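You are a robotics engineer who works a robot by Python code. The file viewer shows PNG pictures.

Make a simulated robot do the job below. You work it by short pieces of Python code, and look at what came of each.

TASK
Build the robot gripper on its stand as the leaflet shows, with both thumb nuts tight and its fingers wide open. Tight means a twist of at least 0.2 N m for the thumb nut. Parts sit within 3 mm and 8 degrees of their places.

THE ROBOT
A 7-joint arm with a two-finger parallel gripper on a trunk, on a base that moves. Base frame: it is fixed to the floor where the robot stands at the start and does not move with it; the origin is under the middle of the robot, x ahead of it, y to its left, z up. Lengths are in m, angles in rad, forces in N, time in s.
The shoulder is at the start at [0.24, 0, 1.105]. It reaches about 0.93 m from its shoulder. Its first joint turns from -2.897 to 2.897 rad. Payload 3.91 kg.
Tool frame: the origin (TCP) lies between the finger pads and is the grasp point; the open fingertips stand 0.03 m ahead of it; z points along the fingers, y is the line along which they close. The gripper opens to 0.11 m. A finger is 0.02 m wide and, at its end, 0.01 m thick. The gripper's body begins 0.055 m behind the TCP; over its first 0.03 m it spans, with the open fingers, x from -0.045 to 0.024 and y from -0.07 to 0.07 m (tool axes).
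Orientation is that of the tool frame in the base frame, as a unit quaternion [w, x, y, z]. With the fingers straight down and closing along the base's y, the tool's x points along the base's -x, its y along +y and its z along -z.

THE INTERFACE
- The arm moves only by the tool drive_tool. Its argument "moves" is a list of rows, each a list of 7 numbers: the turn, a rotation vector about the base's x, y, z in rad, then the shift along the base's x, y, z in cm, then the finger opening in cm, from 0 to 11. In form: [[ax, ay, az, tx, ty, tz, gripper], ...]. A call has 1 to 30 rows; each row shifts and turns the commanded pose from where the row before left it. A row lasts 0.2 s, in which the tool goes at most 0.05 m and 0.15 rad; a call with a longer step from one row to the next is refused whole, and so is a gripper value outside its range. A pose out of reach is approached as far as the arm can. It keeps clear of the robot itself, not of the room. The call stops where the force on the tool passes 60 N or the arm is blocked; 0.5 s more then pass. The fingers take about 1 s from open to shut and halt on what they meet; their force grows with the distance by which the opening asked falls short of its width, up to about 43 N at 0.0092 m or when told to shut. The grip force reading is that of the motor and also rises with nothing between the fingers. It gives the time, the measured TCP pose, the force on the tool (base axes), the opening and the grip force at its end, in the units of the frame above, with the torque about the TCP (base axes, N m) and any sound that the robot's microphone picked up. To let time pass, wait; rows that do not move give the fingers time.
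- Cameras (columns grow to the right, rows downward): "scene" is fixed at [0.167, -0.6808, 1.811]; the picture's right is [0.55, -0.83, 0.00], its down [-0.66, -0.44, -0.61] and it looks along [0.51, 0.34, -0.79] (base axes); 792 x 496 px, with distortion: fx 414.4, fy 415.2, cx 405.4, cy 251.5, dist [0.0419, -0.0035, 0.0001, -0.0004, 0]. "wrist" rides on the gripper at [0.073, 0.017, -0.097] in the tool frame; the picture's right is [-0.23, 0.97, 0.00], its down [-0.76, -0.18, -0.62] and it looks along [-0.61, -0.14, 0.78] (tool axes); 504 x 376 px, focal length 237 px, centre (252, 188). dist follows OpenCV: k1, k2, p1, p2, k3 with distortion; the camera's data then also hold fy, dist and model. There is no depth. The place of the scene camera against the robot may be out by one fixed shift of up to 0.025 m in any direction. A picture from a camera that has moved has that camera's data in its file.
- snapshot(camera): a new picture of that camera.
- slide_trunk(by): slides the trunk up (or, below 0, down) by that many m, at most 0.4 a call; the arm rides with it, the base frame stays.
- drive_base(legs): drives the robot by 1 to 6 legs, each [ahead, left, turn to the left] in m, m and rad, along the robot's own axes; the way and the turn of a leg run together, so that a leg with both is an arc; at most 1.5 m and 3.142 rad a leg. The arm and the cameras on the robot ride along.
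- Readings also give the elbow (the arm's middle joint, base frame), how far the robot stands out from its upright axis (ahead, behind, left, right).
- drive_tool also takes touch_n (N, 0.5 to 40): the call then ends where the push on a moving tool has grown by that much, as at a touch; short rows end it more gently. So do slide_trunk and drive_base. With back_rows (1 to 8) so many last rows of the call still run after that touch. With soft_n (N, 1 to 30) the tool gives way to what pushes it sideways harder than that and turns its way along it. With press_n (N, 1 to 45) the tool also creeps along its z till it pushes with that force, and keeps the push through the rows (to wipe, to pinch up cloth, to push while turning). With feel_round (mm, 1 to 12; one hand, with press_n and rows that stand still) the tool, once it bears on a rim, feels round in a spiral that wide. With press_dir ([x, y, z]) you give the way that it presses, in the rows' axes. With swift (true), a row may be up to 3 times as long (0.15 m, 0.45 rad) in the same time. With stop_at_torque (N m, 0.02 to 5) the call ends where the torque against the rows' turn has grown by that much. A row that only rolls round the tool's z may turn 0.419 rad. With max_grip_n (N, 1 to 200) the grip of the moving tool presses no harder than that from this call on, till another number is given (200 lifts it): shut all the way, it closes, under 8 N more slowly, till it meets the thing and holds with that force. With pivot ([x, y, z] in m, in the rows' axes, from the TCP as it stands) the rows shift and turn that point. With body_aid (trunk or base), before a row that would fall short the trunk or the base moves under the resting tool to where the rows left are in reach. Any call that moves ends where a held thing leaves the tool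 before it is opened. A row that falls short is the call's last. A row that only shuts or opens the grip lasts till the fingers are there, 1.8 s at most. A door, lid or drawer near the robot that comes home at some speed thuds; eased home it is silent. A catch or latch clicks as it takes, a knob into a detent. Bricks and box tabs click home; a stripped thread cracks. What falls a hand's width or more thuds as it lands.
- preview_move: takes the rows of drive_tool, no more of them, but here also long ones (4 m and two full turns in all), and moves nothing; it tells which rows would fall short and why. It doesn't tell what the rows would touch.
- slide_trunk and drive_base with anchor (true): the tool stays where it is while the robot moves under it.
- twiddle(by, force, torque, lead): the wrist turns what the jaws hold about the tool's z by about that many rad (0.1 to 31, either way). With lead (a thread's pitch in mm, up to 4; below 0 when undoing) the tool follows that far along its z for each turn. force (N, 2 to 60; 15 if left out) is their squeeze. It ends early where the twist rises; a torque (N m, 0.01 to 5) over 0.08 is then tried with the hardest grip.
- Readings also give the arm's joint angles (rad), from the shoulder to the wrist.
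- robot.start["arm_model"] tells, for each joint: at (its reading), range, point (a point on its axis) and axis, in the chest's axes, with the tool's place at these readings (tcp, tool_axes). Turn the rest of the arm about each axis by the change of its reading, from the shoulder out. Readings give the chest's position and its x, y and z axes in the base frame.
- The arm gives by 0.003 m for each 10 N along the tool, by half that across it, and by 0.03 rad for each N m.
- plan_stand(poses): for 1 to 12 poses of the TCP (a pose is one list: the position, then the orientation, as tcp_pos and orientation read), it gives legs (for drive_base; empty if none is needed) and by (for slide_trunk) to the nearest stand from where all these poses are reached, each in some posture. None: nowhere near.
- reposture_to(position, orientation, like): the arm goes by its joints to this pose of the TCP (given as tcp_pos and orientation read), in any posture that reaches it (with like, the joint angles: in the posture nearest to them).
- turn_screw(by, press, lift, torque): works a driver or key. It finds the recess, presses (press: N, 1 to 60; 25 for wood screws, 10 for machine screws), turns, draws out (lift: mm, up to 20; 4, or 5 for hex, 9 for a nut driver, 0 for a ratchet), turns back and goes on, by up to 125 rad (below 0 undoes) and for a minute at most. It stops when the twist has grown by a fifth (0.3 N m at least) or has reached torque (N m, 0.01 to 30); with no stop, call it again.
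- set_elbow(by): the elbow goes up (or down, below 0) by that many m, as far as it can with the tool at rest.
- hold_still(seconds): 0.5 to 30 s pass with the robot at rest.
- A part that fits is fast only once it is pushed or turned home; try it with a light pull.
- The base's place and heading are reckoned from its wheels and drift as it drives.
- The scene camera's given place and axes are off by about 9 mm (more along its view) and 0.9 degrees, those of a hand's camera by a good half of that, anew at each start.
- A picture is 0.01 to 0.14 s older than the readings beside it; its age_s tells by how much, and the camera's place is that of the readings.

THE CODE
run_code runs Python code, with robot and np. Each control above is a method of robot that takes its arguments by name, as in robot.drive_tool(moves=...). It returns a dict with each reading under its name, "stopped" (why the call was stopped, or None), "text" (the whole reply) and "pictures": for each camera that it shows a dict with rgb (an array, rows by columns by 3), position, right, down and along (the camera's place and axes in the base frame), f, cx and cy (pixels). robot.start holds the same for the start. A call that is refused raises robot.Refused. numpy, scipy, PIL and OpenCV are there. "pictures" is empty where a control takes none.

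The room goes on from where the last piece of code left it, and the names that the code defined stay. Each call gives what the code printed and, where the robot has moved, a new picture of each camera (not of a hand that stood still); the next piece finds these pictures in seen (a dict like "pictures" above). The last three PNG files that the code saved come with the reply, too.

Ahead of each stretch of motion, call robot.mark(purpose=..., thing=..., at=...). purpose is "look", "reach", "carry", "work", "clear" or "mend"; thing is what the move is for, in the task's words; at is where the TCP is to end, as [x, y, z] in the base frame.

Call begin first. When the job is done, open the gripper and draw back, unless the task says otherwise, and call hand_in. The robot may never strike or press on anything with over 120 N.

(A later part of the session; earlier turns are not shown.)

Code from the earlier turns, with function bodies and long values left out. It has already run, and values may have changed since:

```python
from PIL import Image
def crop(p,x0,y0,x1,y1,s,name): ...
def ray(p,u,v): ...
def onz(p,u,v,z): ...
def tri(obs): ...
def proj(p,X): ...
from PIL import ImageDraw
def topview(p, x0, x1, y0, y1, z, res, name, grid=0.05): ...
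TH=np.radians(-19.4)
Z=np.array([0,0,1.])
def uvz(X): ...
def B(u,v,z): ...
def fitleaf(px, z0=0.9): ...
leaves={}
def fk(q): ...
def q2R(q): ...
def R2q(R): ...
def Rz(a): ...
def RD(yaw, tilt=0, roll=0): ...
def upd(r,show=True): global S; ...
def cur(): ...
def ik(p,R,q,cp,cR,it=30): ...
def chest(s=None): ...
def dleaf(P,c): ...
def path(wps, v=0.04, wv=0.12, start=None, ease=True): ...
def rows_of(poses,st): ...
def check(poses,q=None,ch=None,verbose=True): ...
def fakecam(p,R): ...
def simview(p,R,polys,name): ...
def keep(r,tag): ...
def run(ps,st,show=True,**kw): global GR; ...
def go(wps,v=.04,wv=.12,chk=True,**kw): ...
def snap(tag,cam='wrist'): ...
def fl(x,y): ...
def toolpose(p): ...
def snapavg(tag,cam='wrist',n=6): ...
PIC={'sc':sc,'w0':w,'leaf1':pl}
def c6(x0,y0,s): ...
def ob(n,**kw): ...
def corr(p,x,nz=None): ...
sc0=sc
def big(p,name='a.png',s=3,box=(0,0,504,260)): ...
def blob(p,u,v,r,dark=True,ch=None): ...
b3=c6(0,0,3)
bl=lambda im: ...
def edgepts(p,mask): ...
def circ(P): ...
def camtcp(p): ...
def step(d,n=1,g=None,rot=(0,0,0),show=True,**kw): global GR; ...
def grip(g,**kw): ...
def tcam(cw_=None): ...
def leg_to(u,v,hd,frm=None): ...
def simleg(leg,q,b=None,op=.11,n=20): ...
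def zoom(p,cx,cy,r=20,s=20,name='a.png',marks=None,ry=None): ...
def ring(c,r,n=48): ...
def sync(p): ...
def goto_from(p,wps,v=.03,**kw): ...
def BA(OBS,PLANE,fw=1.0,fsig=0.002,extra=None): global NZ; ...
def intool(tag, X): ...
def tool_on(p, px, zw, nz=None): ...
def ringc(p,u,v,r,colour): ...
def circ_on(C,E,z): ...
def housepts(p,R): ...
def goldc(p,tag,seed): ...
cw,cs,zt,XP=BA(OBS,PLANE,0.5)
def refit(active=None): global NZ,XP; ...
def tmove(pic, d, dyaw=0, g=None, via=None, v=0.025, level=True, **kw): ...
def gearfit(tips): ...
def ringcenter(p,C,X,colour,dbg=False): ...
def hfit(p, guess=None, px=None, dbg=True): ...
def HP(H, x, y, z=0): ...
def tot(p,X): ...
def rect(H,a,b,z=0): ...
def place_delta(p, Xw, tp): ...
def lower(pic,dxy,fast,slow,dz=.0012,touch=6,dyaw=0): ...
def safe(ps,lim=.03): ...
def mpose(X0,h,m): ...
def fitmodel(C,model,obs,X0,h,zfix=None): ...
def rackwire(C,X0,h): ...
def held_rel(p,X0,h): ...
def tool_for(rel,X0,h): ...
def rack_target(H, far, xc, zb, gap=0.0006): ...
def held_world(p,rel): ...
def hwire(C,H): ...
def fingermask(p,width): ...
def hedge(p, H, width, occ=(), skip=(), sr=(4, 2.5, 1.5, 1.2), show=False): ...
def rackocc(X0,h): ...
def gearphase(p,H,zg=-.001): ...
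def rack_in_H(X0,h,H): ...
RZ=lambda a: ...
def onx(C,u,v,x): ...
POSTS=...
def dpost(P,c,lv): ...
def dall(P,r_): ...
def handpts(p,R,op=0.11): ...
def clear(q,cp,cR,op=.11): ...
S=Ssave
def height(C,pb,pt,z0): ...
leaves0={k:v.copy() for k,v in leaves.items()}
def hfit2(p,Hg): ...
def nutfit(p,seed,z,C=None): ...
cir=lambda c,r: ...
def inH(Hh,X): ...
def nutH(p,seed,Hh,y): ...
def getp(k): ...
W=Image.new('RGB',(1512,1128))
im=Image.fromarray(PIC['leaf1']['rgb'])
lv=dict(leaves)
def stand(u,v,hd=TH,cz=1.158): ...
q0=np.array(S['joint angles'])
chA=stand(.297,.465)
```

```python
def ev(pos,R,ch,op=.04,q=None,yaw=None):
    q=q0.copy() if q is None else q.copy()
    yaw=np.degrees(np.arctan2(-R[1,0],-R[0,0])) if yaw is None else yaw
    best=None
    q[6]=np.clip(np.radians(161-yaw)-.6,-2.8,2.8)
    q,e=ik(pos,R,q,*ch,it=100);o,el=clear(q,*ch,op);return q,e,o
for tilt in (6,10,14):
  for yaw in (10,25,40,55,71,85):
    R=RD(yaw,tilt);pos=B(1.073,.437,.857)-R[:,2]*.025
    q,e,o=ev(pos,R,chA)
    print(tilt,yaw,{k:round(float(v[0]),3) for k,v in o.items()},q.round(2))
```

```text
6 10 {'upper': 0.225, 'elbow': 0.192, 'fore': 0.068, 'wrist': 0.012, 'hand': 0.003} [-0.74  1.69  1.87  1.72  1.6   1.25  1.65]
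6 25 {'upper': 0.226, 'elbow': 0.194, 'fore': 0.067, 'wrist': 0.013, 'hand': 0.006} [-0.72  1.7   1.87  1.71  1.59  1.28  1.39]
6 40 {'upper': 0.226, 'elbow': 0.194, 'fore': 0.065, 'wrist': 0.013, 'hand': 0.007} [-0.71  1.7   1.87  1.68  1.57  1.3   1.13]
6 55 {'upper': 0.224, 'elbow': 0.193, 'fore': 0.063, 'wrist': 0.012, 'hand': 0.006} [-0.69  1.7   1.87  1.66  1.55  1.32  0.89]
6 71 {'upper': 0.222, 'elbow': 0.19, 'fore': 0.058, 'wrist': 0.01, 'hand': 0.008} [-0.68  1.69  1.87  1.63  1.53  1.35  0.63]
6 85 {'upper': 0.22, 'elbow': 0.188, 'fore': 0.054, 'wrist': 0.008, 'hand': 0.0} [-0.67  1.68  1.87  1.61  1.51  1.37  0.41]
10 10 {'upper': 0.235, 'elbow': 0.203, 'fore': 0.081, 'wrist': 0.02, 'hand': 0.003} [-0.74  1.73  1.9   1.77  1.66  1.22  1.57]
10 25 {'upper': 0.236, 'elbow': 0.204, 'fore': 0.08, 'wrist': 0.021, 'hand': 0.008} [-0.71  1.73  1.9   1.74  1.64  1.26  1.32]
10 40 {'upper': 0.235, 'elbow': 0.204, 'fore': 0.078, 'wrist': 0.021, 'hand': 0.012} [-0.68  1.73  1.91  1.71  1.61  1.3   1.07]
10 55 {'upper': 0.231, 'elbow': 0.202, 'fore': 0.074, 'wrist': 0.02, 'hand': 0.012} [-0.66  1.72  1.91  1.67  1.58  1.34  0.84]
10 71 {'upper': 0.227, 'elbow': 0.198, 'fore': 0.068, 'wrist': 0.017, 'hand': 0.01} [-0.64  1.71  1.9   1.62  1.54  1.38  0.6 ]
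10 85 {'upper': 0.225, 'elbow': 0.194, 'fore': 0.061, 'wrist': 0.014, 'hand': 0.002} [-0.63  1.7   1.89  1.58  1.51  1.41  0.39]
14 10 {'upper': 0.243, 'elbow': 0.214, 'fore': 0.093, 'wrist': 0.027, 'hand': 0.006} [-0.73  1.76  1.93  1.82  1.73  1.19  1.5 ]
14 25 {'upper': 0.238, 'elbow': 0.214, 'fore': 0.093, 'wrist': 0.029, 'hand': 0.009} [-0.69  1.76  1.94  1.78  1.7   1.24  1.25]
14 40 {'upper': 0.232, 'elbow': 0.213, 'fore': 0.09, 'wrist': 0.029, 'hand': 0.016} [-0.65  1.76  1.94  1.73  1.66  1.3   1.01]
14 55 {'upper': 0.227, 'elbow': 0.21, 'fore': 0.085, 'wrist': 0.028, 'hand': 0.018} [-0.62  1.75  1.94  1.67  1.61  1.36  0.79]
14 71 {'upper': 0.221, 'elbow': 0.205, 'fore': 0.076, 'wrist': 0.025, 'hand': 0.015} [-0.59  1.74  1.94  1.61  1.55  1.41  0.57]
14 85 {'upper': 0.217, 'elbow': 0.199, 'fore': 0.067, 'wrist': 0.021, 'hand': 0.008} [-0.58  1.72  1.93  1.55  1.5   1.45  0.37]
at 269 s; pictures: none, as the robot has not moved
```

```python
H0c=(B(.823,.517,.9205),np.radians(70.95))
def at(X,R,d): return X-R[:,2]*d
poses={}
R=RD(50,14);poses['nut']=(at(B(1.073,.437,.857),R,.025),R)
R=RD(0,14);poses['stud']=(at(HP(H0c,0,.026,.02),R,.025),R)
poses['twid']=(HP(H0c,0,.026,.042),RD(40))
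poses['fred']=(B(1.0,.366,.90),RD(-19));poses['pred']=(HP(H0c,.0596,0,.035),RD(-19))
poses['fblue']=(B(1.0,.41,.90),RD(-19));poses['pblue']=(HP(H0c,-.0596,0,.035),RD(-19))
R=RD(98,-25);poses['f2']=(at(B(1.201,.161,.895),R,.02),R)
R=RD(71,-25);poses['lpost']=(at(HP(H0c,.04,0,.054),R,.02),R)
R=RD(70,10);poses['f1']=(at(B(.69,-.10,.895),R,.02),R)
R=RD(250,10);poses['rpost']=(at(HP(H0c,-.04,0,.054),R,.02),R)
for v in (.465,.40,.34):
    print('base v',v);ch=stand(.297,v)
    for k,(pos,R) in poses.items():
        yaw=np.degrees(np.arctan2(-R[1,0],-R[0,0]));yaw=yaw+360 if yaw<-60 else yaw
        q,e,o=ev(pos,R,ch,yaw=yaw)
        print('  ',k,'%.4f'%e,{a:(round(float(b[0]),3),b[1][:5]) for a,b in o.items()},q.round(2))
```

```text
base v 0.465
   nut 0.0000 {'upper': (0.228, 'chuck'), 'elbow': (0.211, 'chuck'), 'fore': (0.087, 'arm'), 'wrist': (0.028, 'arm'), 'hand': (0.017, 'arm')} [-0.63  1.75  1.94  1.69  1.62  1.34  0.87]
   stud 0.0154 {'upper': (0.262, 'chuck'), 'elbow': (0.347, 'chuck'), 'fore': (0.109, 'chuck'), 'wrist': (0.093, 'chuck'), 'hand': (0.069, 'gold')} [-1.4   2.    1.67  2.57  1.69  1.15  1.56]
   twid 0.0000 {'upper': (0.262, 'chuck'), 'elbow': (0.302, 'chuck'), 'fore': (0.116, 'chuck'), 'wrist': (0.099, 'chuck'), 'hand': (0.068, 'gold')} [-1.37  1.86  1.65  2.43  1.43  1.3   1.08]
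   fred 0.0000 {'upper': (0.238, 'chuck'), 'elbow': (0.209, 'chuck'), 'fore': (0.09, 'chuck'), 'wrist': (0.08, 'gold'), 'hand': (0.05, 'gold')} [-0.7   1.74  1.83  1.89  1.49  1.27  1.97]
   pred 0.0000 {'upper': (0.262, 'chuck'), 'elbow': (0.338, 'chuck'), 'fore': (0.173, 'chuck'), 'wrist': (0.111, 'chuck'), 'hand': (0.056, 'chuck')} [-1.59  1.85  1.66  2.46  1.46  1.3   2.29]
   fblue 0.0000 {'upper': (0.236, 'chuck'), 'elbow': (0.205, 'chuck'), 'fore': (0.105, 'chuck'), 'wrist': (0.066, 'gold'), 'hand': (0.038, 'gold')} [-0.81  1.73  1.82  1.92  1.51  1.28  2.05]
   pblue 0.0000 {'upper': (0.262, 'chuck'), 'elbow': (0.288, 'chuck'), 'fore': (0.062, 'chuck'), 'wrist': (0.039, 'chuck'), 'hand': (0.021, 'chuck')} [-1.22  1.89  1.67  2.52  1.46  1.26  1.86]
   f2 0.0000 {'upper': (0.109, 'chuck'), 'elbow': (0.067, 'chuck'), 'fore': (0.092, 'grip'), 'wrist': (0.083, 'grip'), 'hand': (0.075, 'grip')} [-0.16  1.59  1.78  1.03  1.32  0.98  0.29]
   lpost 0.0000 {'upper': (0.262, 'chuck'), 'elbow': (0.336, 'chuck'), 'fore': (0.207, 'chuck'), 'wrist': (0.122, 'chuck'), 'hand': (0.099, 'chuck')} [-1.76  1.67  1.55  2.35  1.11  1.28  1.03]
   f1 0.6216 {'upper': (0.262, 'chuck'), 'elbow': (0.504, 'chuck'), 'fore': (0.448, 'chuck'), 'wrist': (0.384, 'chuck'), 'hand': (0.359, 'chuck')} [-2.86  1.32 -1.57  2.22  1.55 -1.69 -1.41]
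   rpost 0.0000 {'upper': (0.262, 'chuck'), 'elbow': (0.312, 'chuck'), 'fore': (0.129, 'chuck'), 'wrist': (0.083, 'chuck'), 'hand': (0.083, 'chuck')} [-1.44  1.84  1.52  2.5   1.27  1.24 -2.58]
base v 0.4
   nut 0.0000 {'upper': (0.207, 'chuck'), 'elbow': (0.207, 'chuck'), 'fore': (0.087, 'arm'), 'wrist': (0.028, 'arm'), 'hand': (0.017, 'arm')} [-0.77  1.75  1.93  1.72  1.65  1.32  0.97]
   stud 0.0000 {'upper': (0.247, 'chuck'), 'elbow': (0.366, 'chuck'), 'fore': (0.107, 'chuck'), 'wrist': (0.088, 'chuck'), 'hand': (0.065, 'chuck')} [-1.62  1.95  1.67  2.55  1.68  1.14  1.82]
   twid 0.0000 {'upper': (0.247, 'chuck'), 'elbow': (0.322, 'chuck'), 'fore': (0.116, 'chuck'), 'wrist': (0.099, 'chuck'), 'hand': (0.068, 'gold')} [-1.54  1.84  1.65  2.38  1.44  1.32  1.29]
   fred 0.0000 {'upper': (0.218, 'chuck'), 'elbow': (0.207, 'chuck'), 'fore': (0.082, 'chuck'), 'wrist': (0.08, 'gold'), 'hand': (0.05, 'gold')} [-0.85  1.72  1.82  1.93  1.51  1.29  2.09]
   pred 0.0000 {'upper': (0.247, 'chuck'), 'elbow': (0.358, 'chuck'), 'fore': (0.173, 'chuck'), 'wrist': (0.111, 'chuck'), 'hand': (0.056, 'chuck')} [-1.72  1.83  1.67  2.37  1.46  1.32  2.51]
   fblue 0.0001 {'upper': (0.229, 'chuck'), 'elbow': (0.205, 'chuck'), 'fore': (0.1, 'chuck'), 'wrist': (0.066, 'gold'), 'hand': (0.038, 'gold')} [-0.95  1.71  1.81  1.93  1.52  1.3   2.18]
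   pblue 0.0000 {'upper': (0.247, 'chuck'), 'elbow': (0.31, 'chuck'), 'fore': (0.062, 'chuck'), 'wrist': (0.039, 'chuck'), 'hand': (0.021, 'chuck')} [-1.43  1.87  1.66  2.5   1.46  1.28  2.09]
   f2 0.0000 {'upper': (0.09, 'chuck'), 'elbow': (0.054, 'chuck'), 'fore': (0.092, 'grip'), 'wrist': (0.083, 'grip'), 'hand': (0.075, 'grip')} [-0.32  1.55  1.71  1.15  1.4   1.02  0.32]
   lpost 0.0000 {'upper': (0.247, 'chuck'), 'elbow': (0.35, 'chuck'), 'fore': (0.207, 'chuck'), 'wrist': (0.122, 'chuck'), 'hand': (0.099, 'chuck')} [-1.84  1.66  1.56  2.23  1.08  1.37  1.23]
   f1 0.5675 {'upper': (0.247, 'chuck'), 'elbow': (0.478, 'chuck'), 'fore': (0.421, 'chuck'), 'wrist': (0.356, 'chuck'), 'hand': (0.327, 'chuck')} [-2.86  1.28 -1.57  2.31  1.52 -1.74 -1.37]
   rpost 0.0000 {'upper': (0.247, 'chuck'), 'elbow': (0.334, 'chuck'), 'fore': (0.129, 'chuck'), 'wrist': (0.083, 'chuck'), 'hand': (0.083, 'chuck')} [-1.62  1.81  1.53  2.44  1.26  1.29 -2.35]
base v 0.34
   nut 0.0000 {'upper': (0.191, 'chuck'), 'elbow': (0.184, 'chuck'), 'fore': (0.087, 'arm'), 'wrist': (0.028, 'arm'), 'hand': (0.017, 'arm')} [-0.88  1.74  1.92  1.71  1.68  1.31  1.08]
   stud 0.0000 {'upper': (0.245, 'chuck'), 'elbow': (0.387, 'chuck'), 'fore': (0.107, 'chuck'), 'wrist': (0.088, 'chuck'), 'hand': (0.065, 'chuck')} [-1.76  1.9   1.67  2.47  1.66  1.13  2.05]
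   twid 0.0000 {'upper': (0.245, 'chuck'), 'elbow': (0.343, 'chuck'), 'fore': (0.116, 'chuck'), 'wrist': (0.099, 'chuck'), 'hand': (0.068, 'gold')} [-1.65  1.83  1.66  2.3   1.43  1.34  1.49]
   fred 0.0000 {'upper': (0.206, 'chuck'), 'elbow': (0.212, 'chuck'), 'fore': (0.073, 'chuck'), 'wrist': (0.08, 'gold'), 'hand': (0.05, 'gold')} [-0.99  1.71  1.81  1.93  1.52  1.3   2.21]
   pred 0.0000 {'upper': (0.245, 'chuck'), 'elbow': (0.374, 'chuck'), 'fore': (0.173, 'chuck'), 'wrist': (0.111, 'chuck'), 'hand': (0.056, 'chuck')} [-1.81  1.81  1.68  2.26  1.45  1.34  2.71]
   fblue 0.0000 {'upper': (0.216, 'chuck'), 'elbow': (0.213, 'chuck'), 'fore': (0.092, 'chuck'), 'wrist': (0.066, 'gold'), 'hand': (0.038, 'gold')} [-1.08  1.7   1.8   1.92  1.53  1.31  2.32]
   pblue 0.0000 {'upper': (0.245, 'chuck'), 'elbow': (0.337, 'chuck'), 'fore': (0.062, 'chuck'), 'wrist': (0.039, 'chuck'), 'hand': (0.021, 'chuck')} [-1.6   1.85  1.66  2.45  1.46  1.3   2.31]
   f2 0.0000 {'upper': (0.071, 'chuck'), 'elbow': (0.034, 'chuck'), 'fore': (0.079, 'chuck'), 'wrist': (0.083, 'grip'), 'hand': (0.075, 'grip')} [-0.46  1.52  1.66  1.21  1.43  1.06  0.38]
   lpost 0.0000 {'upper': (0.245, 'chuck'), 'elbow': (0.361, 'chuck'), 'fore': (0.207, 'chuck'), 'wrist': (0.122, 'chuck'), 'hand': (0.099, 'chuck')} [-1.87  1.66  1.57  2.09  1.06  1.44  1.39]
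   f1 0.5211 {'upper': (0.245, 'chuck'), 'elbow': (0.456, 'chuck'), 'fore': (0.396, 'chuck'), 'wrist': (0.329, 'chuck'), 'hand': (0.297, 'chuck')} [-2.86  1.21 -1.57  2.4  -1.64  1.8   1.81]
   rpost 0.0000 {'upper': (0.245, 'chuck'), 'elbow': (0.358, 'chuck'), 'fore': (0.129, 'chuck'), 'wrist': (0.083, 'chuck'), 'hand': (0.083, 'chuck')} [-1.74  1.79  1.54  2.36  1.24  1.34 -2.14]
at 269 s; pictures: none, as the robot has not moved
```

```python
for k in leaves: leaves[k]=lv[k].copy()
GR=.0375
t,R=cur();yaw0=np.degrees(np.arctan2(-R[1,0],-R[0,0]));print(yaw0)
wps=[(t+Z*.03,RD(yaw0-3),.04),(B(.86,.51,1.03),RD(62,6),.04)]
ps,s0=path(wps);ps.append(ps[-1]);q=check(ps)
leg=leg_to(.282,.408,TH);print(leg)
b=np.array(S['robot x, y, heading'],float)
for i in range(10):
    b[2]+=leg[2]/20;b[:2]+=Rz(b[2])[:2,:2]@np.array(leg[:2])/10;b[2]+=leg[2]/20
    cR=Rz(b[2]);cp=np.array([b[0],b[1],1.158])+cR@[.139,.001,0]
    q,e=ik(ps[-1][0],ps[-1][1],q,cp,cR);o,_=clear(q,cp,cR,.04);print(i,round(e,4),{a:round(float(x[0]),3) for a,x in o.items()},q.round(2))
```

```text
99.8142282996123
8 rows; clear {'upper': (0.36, 'chuck'), 'elbow': (0.306, 'chuck'), 'fore': (0.122, 'chuck'), 'wrist': (0.076, 'chuck'), 'hand': (0.036, 'chuck')} ikerr 0.0000 lim 0.36 q [-1.27  1.8   1.67  1.28  1.43  1.53  1.72] elbow uv [0.5  0.45 1.24]
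[0.15951904881613788, 0.28022096775762106, 0.005406125113100069]
0 0.0 {'upper': 0.365, 'elbow': 0.319, 'fore': 0.122, 'wrist': 0.075, 'hand': 0.036} [-1.33  1.82  1.66  1.43  1.42  1.52  1.63]
1 0.0 {'upper': 0.363, 'elbow': 0.331, 'fore': 0.122, 'wrist': 0.075, 'hand': 0.036} [-1.37  1.83  1.64  1.57  1.41  1.51  1.54]
2 0.0 {'upper': 0.357, 'elbow': 0.343, 'fore': 0.122, 'wrist': 0.075, 'hand': 0.036} [-1.41  1.85  1.63  1.68  1.4   1.5   1.45]
3 0.0 {'upper': 0.345, 'elbow': 0.353, 'fore': 0.122, 'wrist': 0.075, 'hand': 0.036} [-1.44  1.86  1.61  1.8   1.4   1.49  1.37]
4 0.0 {'upper': 0.33, 'elbow': 0.364, 'fore': 0.122, 'wrist': 0.075, 'hand': 0.036} [-1.46  1.88  1.59  1.9   1.39  1.48  1.29]
5 0.0 {'upper': 0.316, 'elbow': 0.373, 'fore': 0.122, 'wrist': 0.075, 'hand': 0.036} [-1.47  1.89  1.57  1.99  1.38  1.47  1.2 ]
6 0.0 {'upper': 0.302, 'elbow': 0.371, 'fore': 0.122, 'wrist': 0.075, 'hand': 0.036} [-1.48  1.91  1.56  2.08  1.36  1.47  1.12]
7 0.0 {'upper': 0.288, 'elbow': 0.363, 'fore': 0.122, 'wrist': 0.075, 'hand': 0.036} [-1.47  1.92  1.53  2.17  1.35  1.46  1.03]
8 0.0 {'upper': 0.274, 'elbow': 0.355, 'fore': 0.122, 'wrist': 0.075, 'hand': 0.036} [-1.46  1.93  1.51  2.24  1.34  1.45  0.94]
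9 0.0 {'upper': 0.262, 'elbow': 0.348, 'fore': 0.122, 'wrist': 0.075, 'hand': 0.036} [-1.44  1.95  1.49  2.32  1.32  1.44  0.85]
at 269 s; pictures: none, as the robot has not moved
```

```python
wps=[(t+Z*.03,RD(yaw0-3),.04),(B(.875,.53,1.02),RD(58,5),.04)]
robot.mark(purpose='clear',thing='first thumb nut',at=[float(a) for a in wps[-1][0]])
ps,s0=path(wps);ps.append(ps[-1]);q=check(ps);r=run(ps,s0)
robot.mark(purpose='reach',thing='second thumb nut',at=[float(a) for a in B(1.073,.437,.882)])
r=upd(robot.drive_base(legs=[leg_to(.282,.408,TH)],anchor=True));print(r['text'])
p64=snapavg('m1');big(p64,box=(0,0,504,300))
```

```text
9 rows; clear {'upper': (0.339, 'chuck'), 'elbow': (0.283, 'chuck'), 'fore': (0.132, 'chuck'), 'wrist': (0.096, 'chuck'), 'hand': (0.055, 'chuck')} ikerr 0.0000 lim 0.38 q [-1.22  1.76  1.68  1.15  1.43  1.53  1.87] elbow uv [0.52 0.45 1.22]
tcp [1.0013 0.2102 1.0207] uv [0.8746 0.5309 1.0207] F [0.0, -0.3, -0.3] M [0.03, 0.0, -0.02] w 0.0404 gf 0.0 stop None t 271.5
tcp [0.9979 0.205  1.0196] uv [0.8731 0.5248 1.0196] F [0.6, -0.4, -0.2] M [-0.01, -0.02, -0.01] w 0.0404 gf 0.1 stop None t 278.3
clock: 278.3
tcp_pos: [0.9979, 0.205, 1.0196]
orientation: [0.04, -0.484, 0.874, 0.021]
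wrist_force: [0.6, -0.4, -0.2]
moment: [-0.01, -0.02, -0.01]
grip_width: 0.0404
grip_force: 0.1
joint angles: [-1.445, 1.913, 1.529, 2.26, 1.356, 1.435, 0.988]
elbow: [0.8034, 0.4964, 1.2802]
trunk travel left (down, up): [-0.673, 0.01]
robot x, y, heading: [0.3931, 0.285, -0.338]
stands out: [0.654, 0.34, 0.409, 0.34]
chest position: [0.5296, 0.2425, 1.1576]
chest axes: [[0.9445, -0.3286, -0.0002], [0.3286, 0.9445, -0.0005], [0.0003, 0.0004, 1.0]]
at 278 s; pictures: scene, wrist, a.png
```

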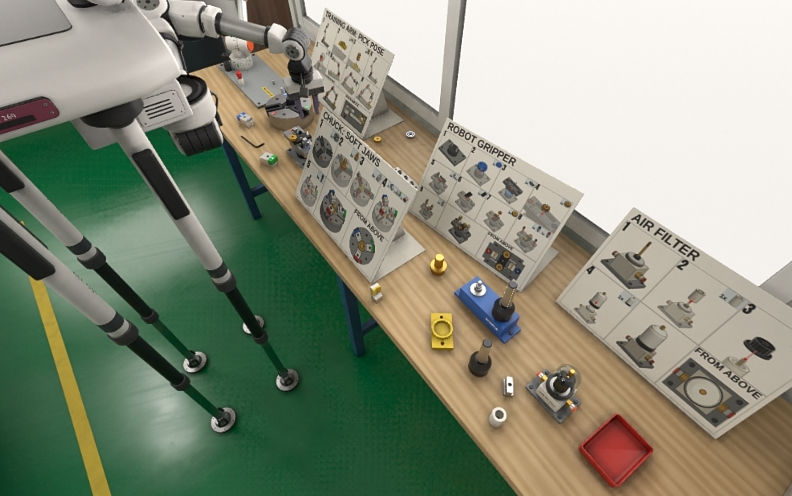

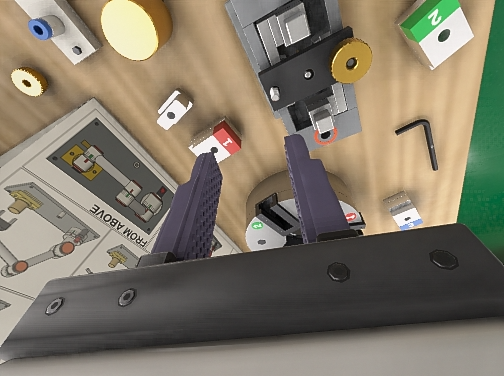

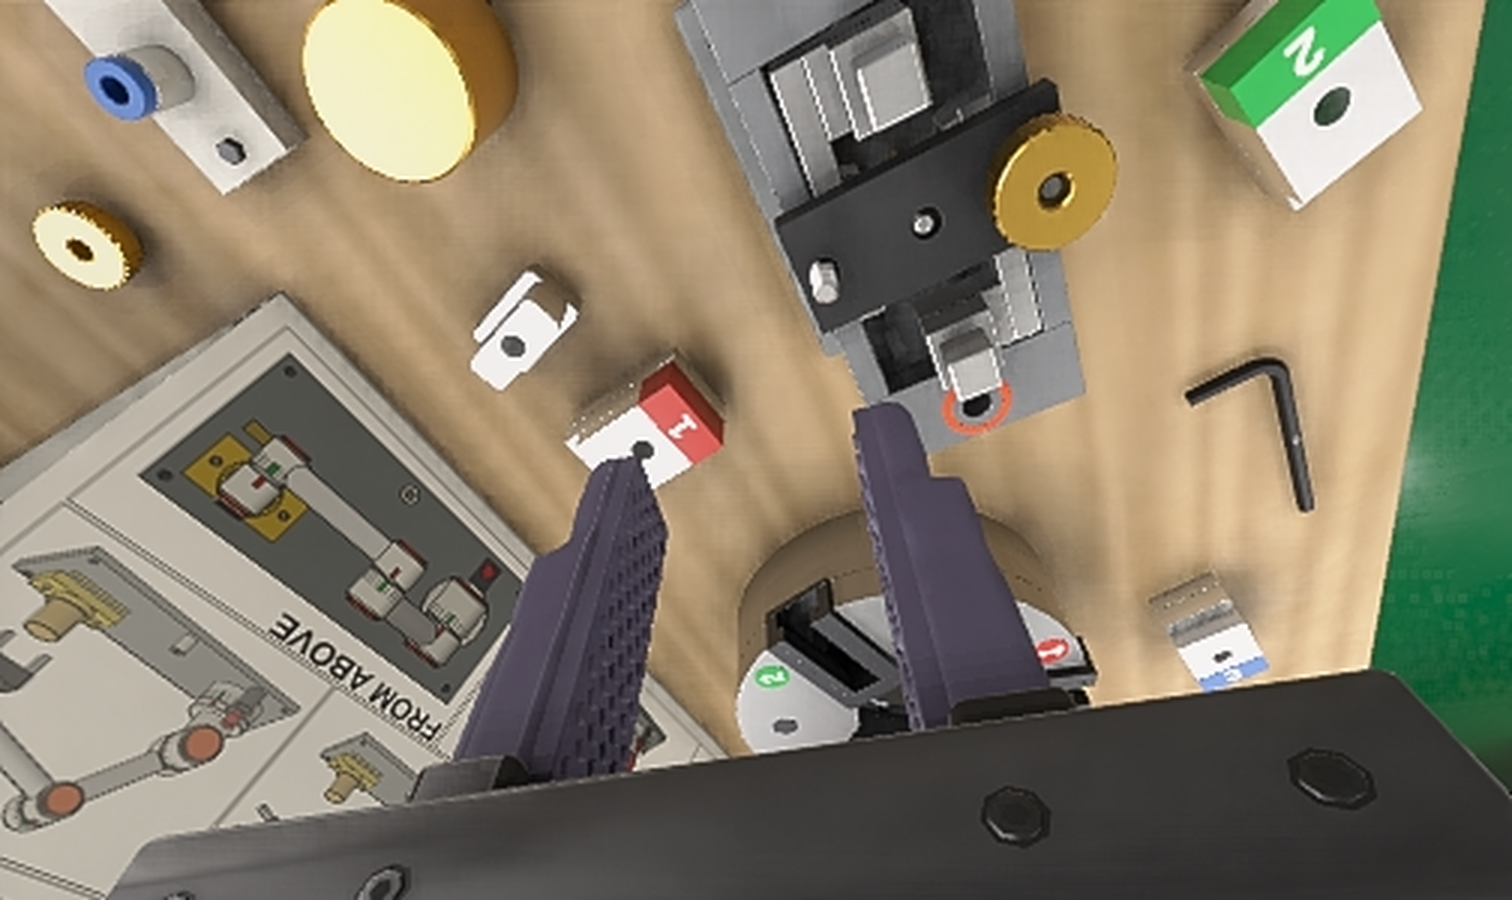

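```python
C=corr(p64,cw)
for nm,px,z in [('nut2',(80,248),.862),('leafcorner',(280,293),.853),('leafedge',(0,466),None),('leafbot',(735,762),.853),('fblue',(116,88),.888),('redport',(977,406),.9205),('nut1',(1054,188),.9405),('farstud',(824,290),.940),('pin',(924,222),.9285),('gold',(388,90),.9005)]:
    if z: print(nm,uvz(onz(C,*b3(*px),z)).round(4))
print(uvz(HP(H0c,.0596,0)),uvz(HP(H0c,0,-.026)),uvz(HP(H0c,0,.026)))
print([uvz(x).round(4) for x in leaves0['arm']])
# leaflet edge: intersect the ray with the leaflet plane
L=leaves0['arm'];n=np.cross(L[1]-L[0],L[3]-L[0]);o,d=ray(C,*b3(0,466));X=o+d*((L[0]-o)@n)/(d@n);print(uvz(X))
```

```text
nut2 [1.0717 0.4318 0.862 ]
leafcorner [1.0323 0.4716 0.853 ]
leafbot [1.0282 0.8252 0.853 ]
fblue [0.9979 0.413  0.888 ]
redport [0.8224 0.5801 0.9205]
nut1 [0.7961 0.5203 0.9405]
farstud [0.8491 0.5195 0.94  ]
pin [0.8225 0.5195 0.9285]
gold [0.9298 0.4439 0.9005]
[0.82263593 0.57659889 0.9205    ] [0.79700049 0.51684118 0.9205    ] [0.84899951 0.51715882 0.9205    ]
[array([1.0297, 0.891 , 0.853 ]), array([1.0378, 0.474 , 0.853 ]), array([1.1853, 0.4769, 1.1087]), array([1.1772, 0.8938, 1.1087])]
[1.08498764 0.46521887 0.93445838]
at 278 s; pictures: none, as the robot has not moved
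```

```python
dD=B(-.0005,.0028,0)-B(0,0,0)
for k in leaves: leaves[k]=leaves0[k]+dD
def outline(L,n=30): 
    return np.vstack([L[i]+(L[(i+1)%4]-L[i])*np.linspace(0,1,n)[:,None] for i in range(4)])
def ovl(p,L,s=2):
    C=corr(p,cw);P=outline(L,200);ok=((P-C['position'])@C['along'])>.03;uv=proj(C,P[ok])
    I=Image.fromarray(p['rgb']).resize((504*s,376*s),Image.BICUBIC);d=ImageDraw.Draw(I)
    for u,v in uv:
        if abs(u)<2000 and abs(v)<2000: d.ellipse([(u+.5)*s-1,(v+.5)*s-1,(u+.5)*s+1,(v+.5)*s+1],fill=(255,0,0))
    return I
W=Image.new('RGB',(2016,1504))
W.paste(ovl(p64,leaves['arm']),(0,0))
for i,k in enumerate(['ov1','h1','g1']): W.paste(ovl(PIC[k],leaves0['arm']),(((i+1)%2)*1008,((i+1)//2)*752))
W.save('a.png')
sc=seen['scene'];Cs=corr(sc0,cs);zoom(sc,355,75,60,8,'b.png',[proj(Cs,outline(leaves0['arm']))],ry=75)
```

```text
zoom b.png c6(295,0,8)
at 278 s; pictures: b.png
```

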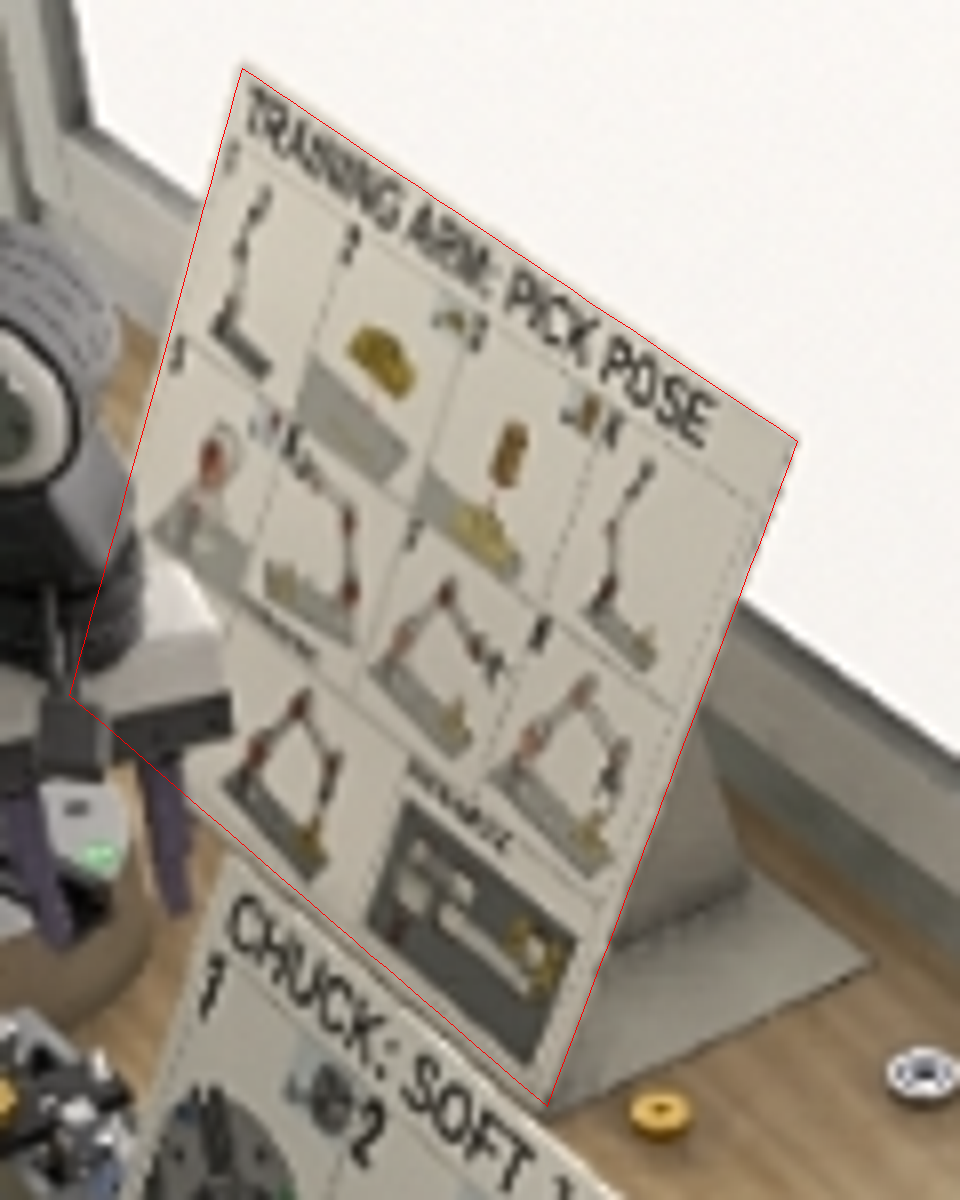

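```python
W.resize((1512,1128)).save('a.png')
```

```text
at 278 s; pictures: a.png
```

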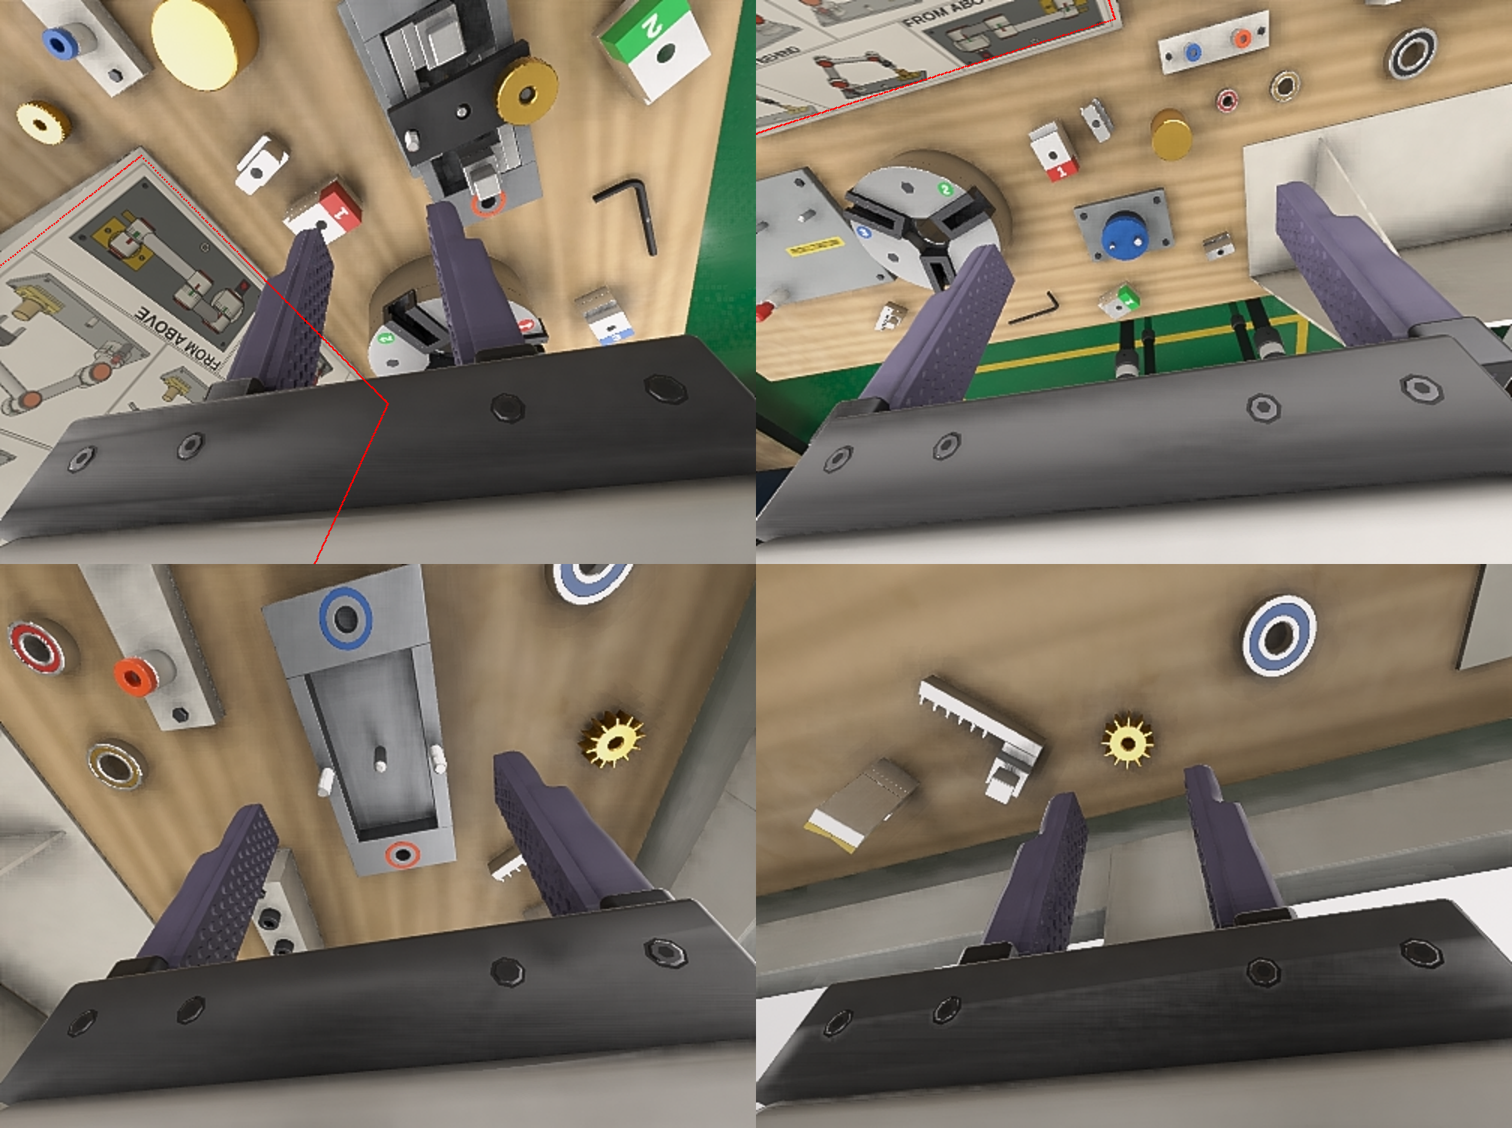

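```python
leaves['arm']=leaves0['arm']+dD+(B(-.005,-.010,0)-B(0,0,0))
leaves0['arm']=leaves['arm']-dD
I1=zoom(p64,30,80,25,14,None);I2=zoom(p64,46,30,30,12,None,ry=29);I3=zoom(p64,350,60,30,12,None)
W=Image.new('RGB',(1440,1440));W.paste(I1,(0,0));W.paste(I2,(720,0));W.paste(I3,(0,720));W.paste(zoom(PIC['h1'],95,78,30,12,None),(720,720));W.save('a.png')
```

```text
zoom None c6(5,55,14)
zoom None c6(16,1,12)
zoom None c6(320,30,12)
zoom None c6(65,48,12)
at 278 s; pictures: a.png
```

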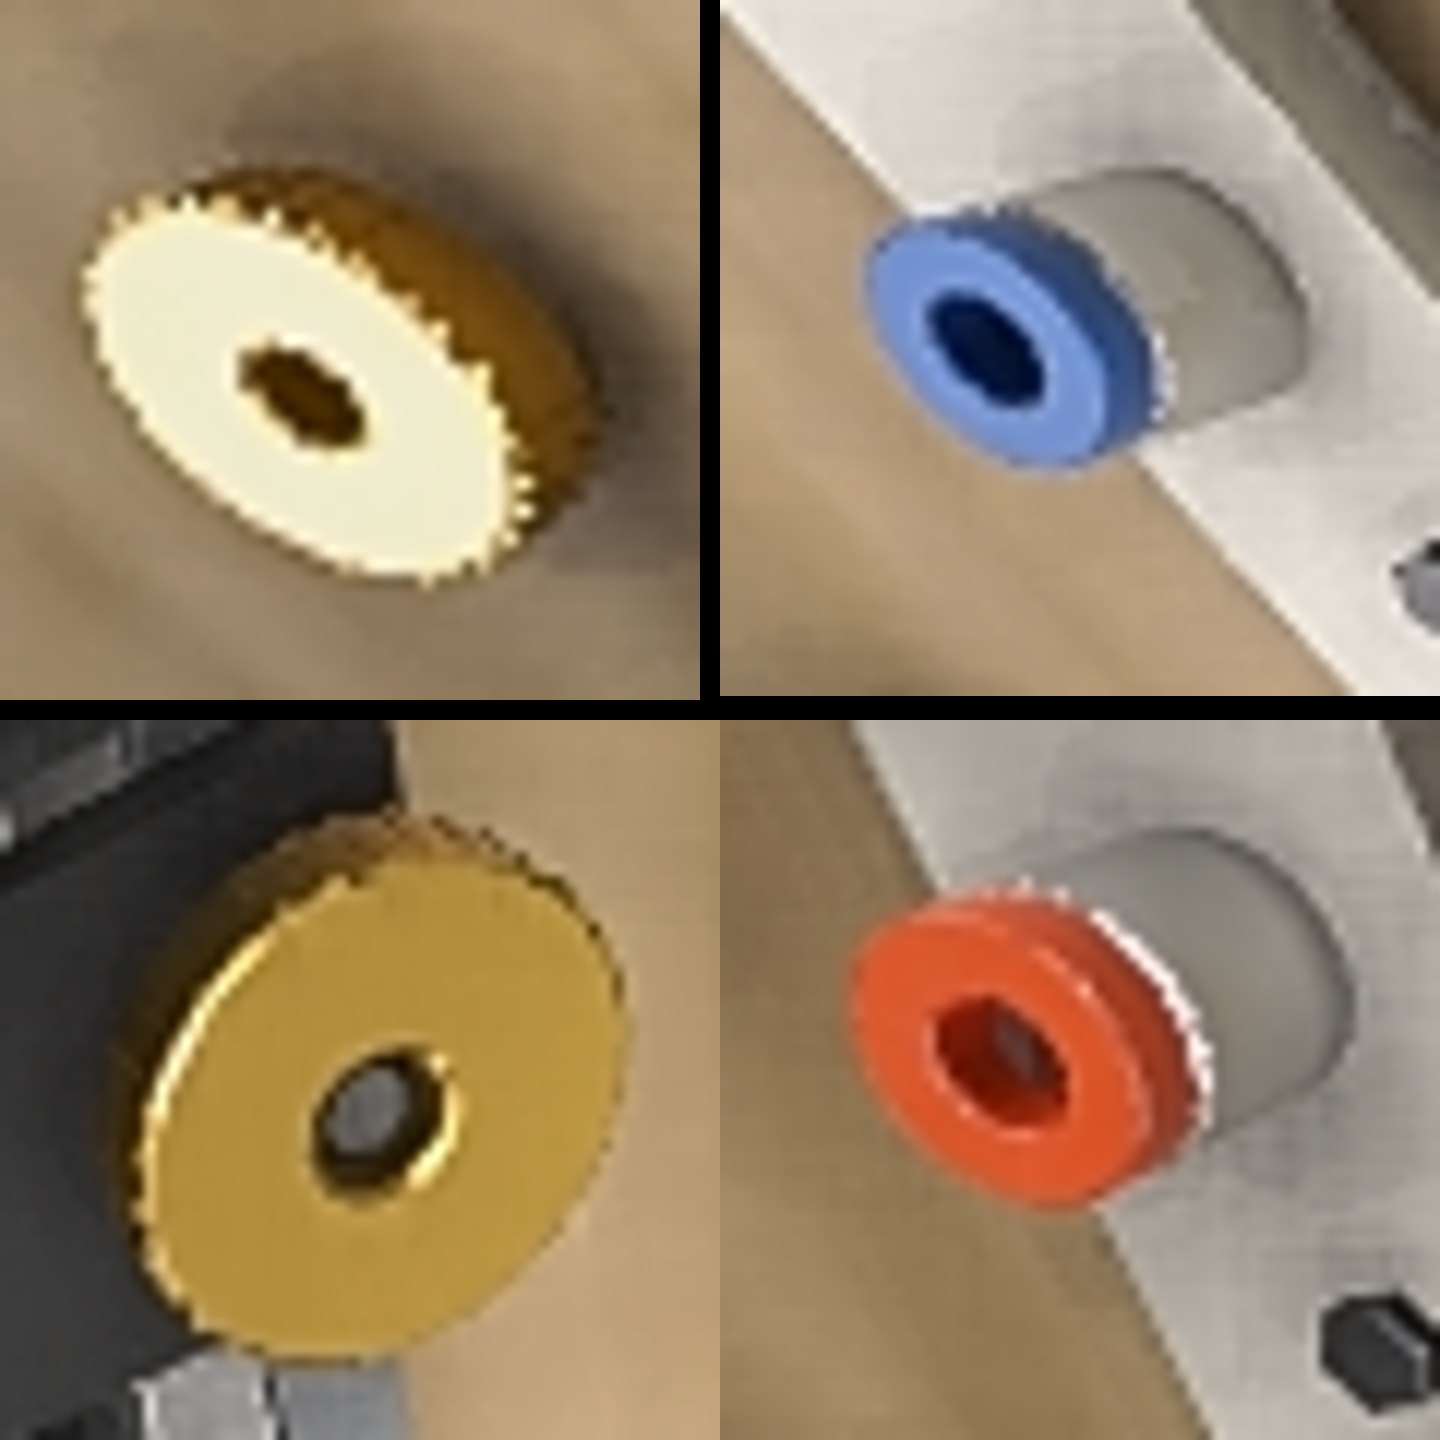

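```python
N2=onz(C,*b3(80,248),.862);Rn=RD(52,16)
g2=N2-Z*.004-Rn[:,2]*.027
pre=g2-Rn[:,2]*.035
wps=[(B(1.0,.43,.985),RD(53,13),.04),(pre,Rn,.04)]
ps,s0=path(wps);ps.append(ps[-1]);q=check(ps);check([(g2,Rn,.04)],q);safe(ps,.015)
r=run(ps,s0)
p65=snapavg('m2');big(p65,box=(0,0,504,300))
```

```text
9 rows; clear {'upper': (0.212, 'chuck'), 'elbow': (0.198, 'chuck'), 'fore': (0.096, 'chuck'), 'wrist': (0.049, 'arm'), 'hand': (0.024, 'chuck')} ikerr 0.0000 lim 0.23 q [-0.71  1.78  1.88  1.68  1.62  1.41  0.93] elbow uv [0.81 0.61 1.22]
1 rows; clear {'upper': (0.207, 'chuck'), 'elbow': (0.191, 'chuck'), 'fore': (0.09, 'arm'), 'wrist': (0.03, 'arm'), 'hand': (0.018, 'arm')} ikerr 0.0000 lim 0.43 q [-0.7   1.74  1.93  1.66  1.67  1.36  0.94] elbow uv [0.81 0.61 1.2 ]
tcp [1.1419 0.0374 0.9185] uv [1.0646 0.4146 0.9185] F [0.2, 0.5, 0.2] M [0.01, 0.01, 0.01] w 0.0404 gf 0.0 stop None t 280.4
at 280 s; pictures: scene, wrist, a.png
```

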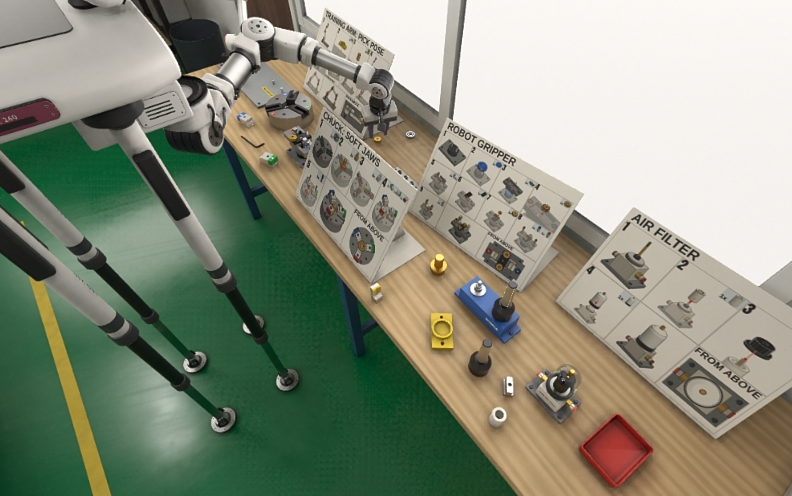

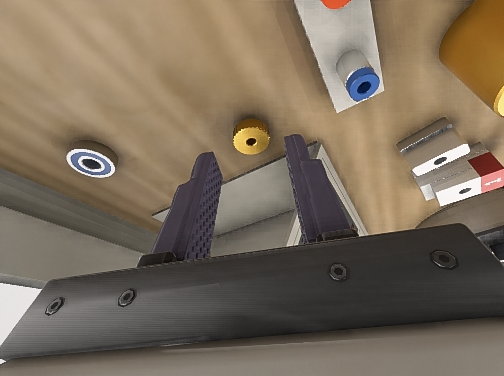

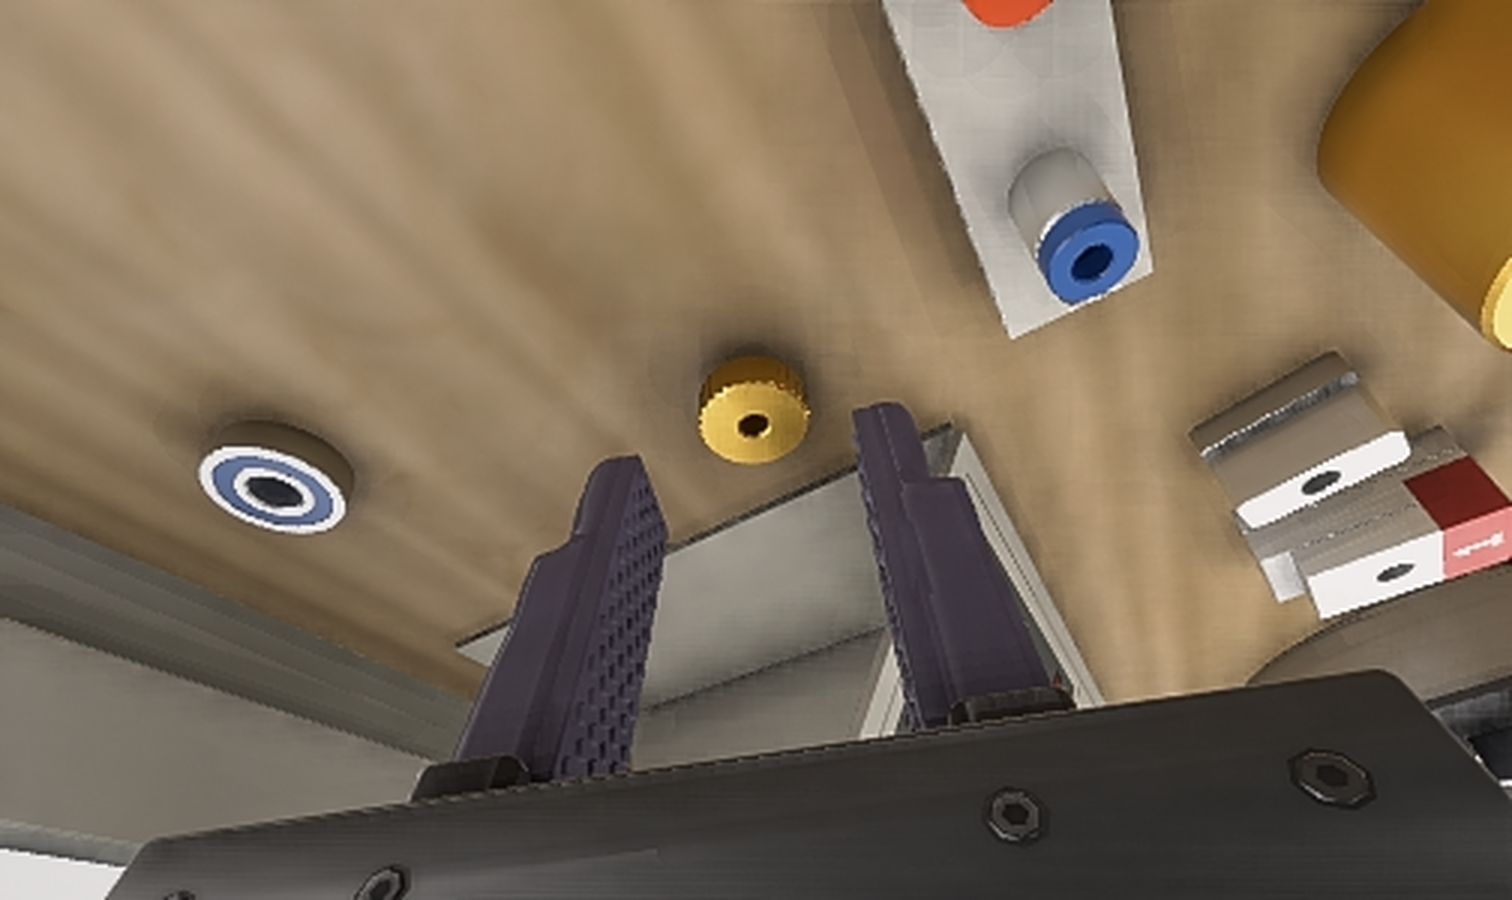

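```python
C65=corr(p65,cw);C64=corr(p64,cw)
def rays(obs):
    A=np.zeros((3,3));b=np.zeros(3)
    for C_,px in obs:
        o,d=ray(C_,*px);d=d/np.linalg.norm(d);M=np.eye(3)-np.outer(d,d);A+=M;b+=M@o
    X=np.linalg.solve(A,b);return X,[np.round(proj(C_,X)[0]-px,2) for C_,px in obs]
X,e=rays([(C64,c6(5,55,14)(302,396)),(C65,b3(754,423))]);print('nut',uvz(X).round(4),e)
Xb,e=rays([(C64,c6(16,1,12)(986-720,350)),(C65,b3(1091,261))]);print('blue',uvz(Xb).round(4),e)
for z in (.859,.862): 
    N=onz(C65,*b3(754,423),z);print(z,uvz(N).round(4),tot(p65,N).round(4))
print('corner',uvz(onz(C65,*b3(962,430),.853)).round(4),'foot',uvz(onz(C65,*b3(456,646),.852)).round(4))
zoom(p65,251,137,28,16,'a.png',[proj(C65,cir(onz(C65,*b3(754,423),.862),.012)),proj(C65,cir(onz(C65,*b3(754,423),.862)-Z*.012,.012))])
```

```text
nut [1.0722 0.4321 0.8621] [array([ 0.05, -0.07]), array([-0.01,  0.07])]
blue [0.9999 0.4129 0.8864] [array([ 0.04, -0.15]), array([-0.07,  0.22])]
0.859 [1.0735 0.4345 0.859 ] [-0.0043 -0.0013  0.0629]
0.862 [1.0722 0.4321 0.862 ] [-0.0025 -0.0008  0.0593]
corner [1.0319 0.4723 0.853 ] foot [1.2245 0.4724 0.852 ]
zoom a.png c6(223,109,16)
at 280 s; pictures: a.png
```

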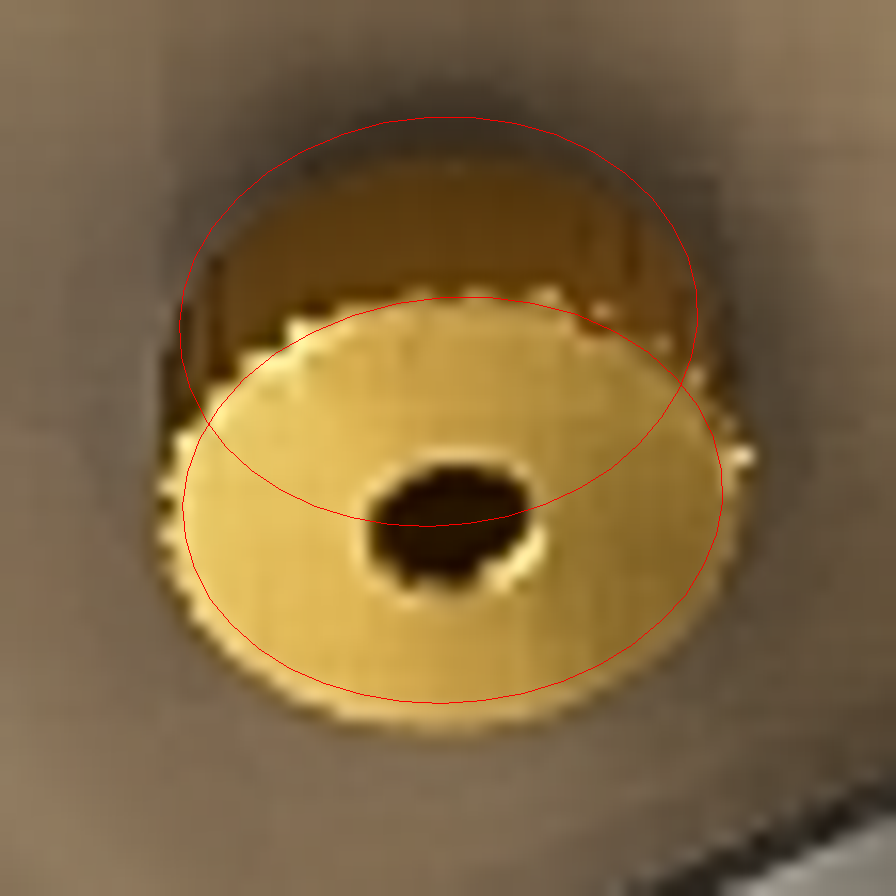

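```python
N2=onz(C65,*b3(754,423),.862);t,R=camtcp(p65)
g2=N2-Z*.004-Rn[:,2]*.0268
ps,s0=path([(g2,Rn,.038)],.008,start=(t,R,GR));ps.append(ps[-1]);check(ps)
r=run(ps,s0,touch_n=5)
p66=snapavg('m3');big(p66,box=(0,0,504,300))
```

```text
7 rows; clear {'upper': (0.206, 'chuck'), 'elbow': (0.191, 'chuck'), 'fore': (0.089, 'arm'), 'wrist': (0.029, 'arm'), 'hand': (0.018, 'arm')} ikerr 0.0001 lim 0.42 q [-0.72  1.7   1.89  1.65  1.7   1.4   0.95] elbow uv [0.81 0.62 1.19]
tcp [1.151  0.0452 0.8825] uv [1.0706 0.425  0.8825] F [0.5, 0.2, -0.5] M [0.01, -0.02, 0.0] w 0.0386 gf 0.1 stop None t 282.5
at 283 s; pictures: scene, wrist, a.png
```

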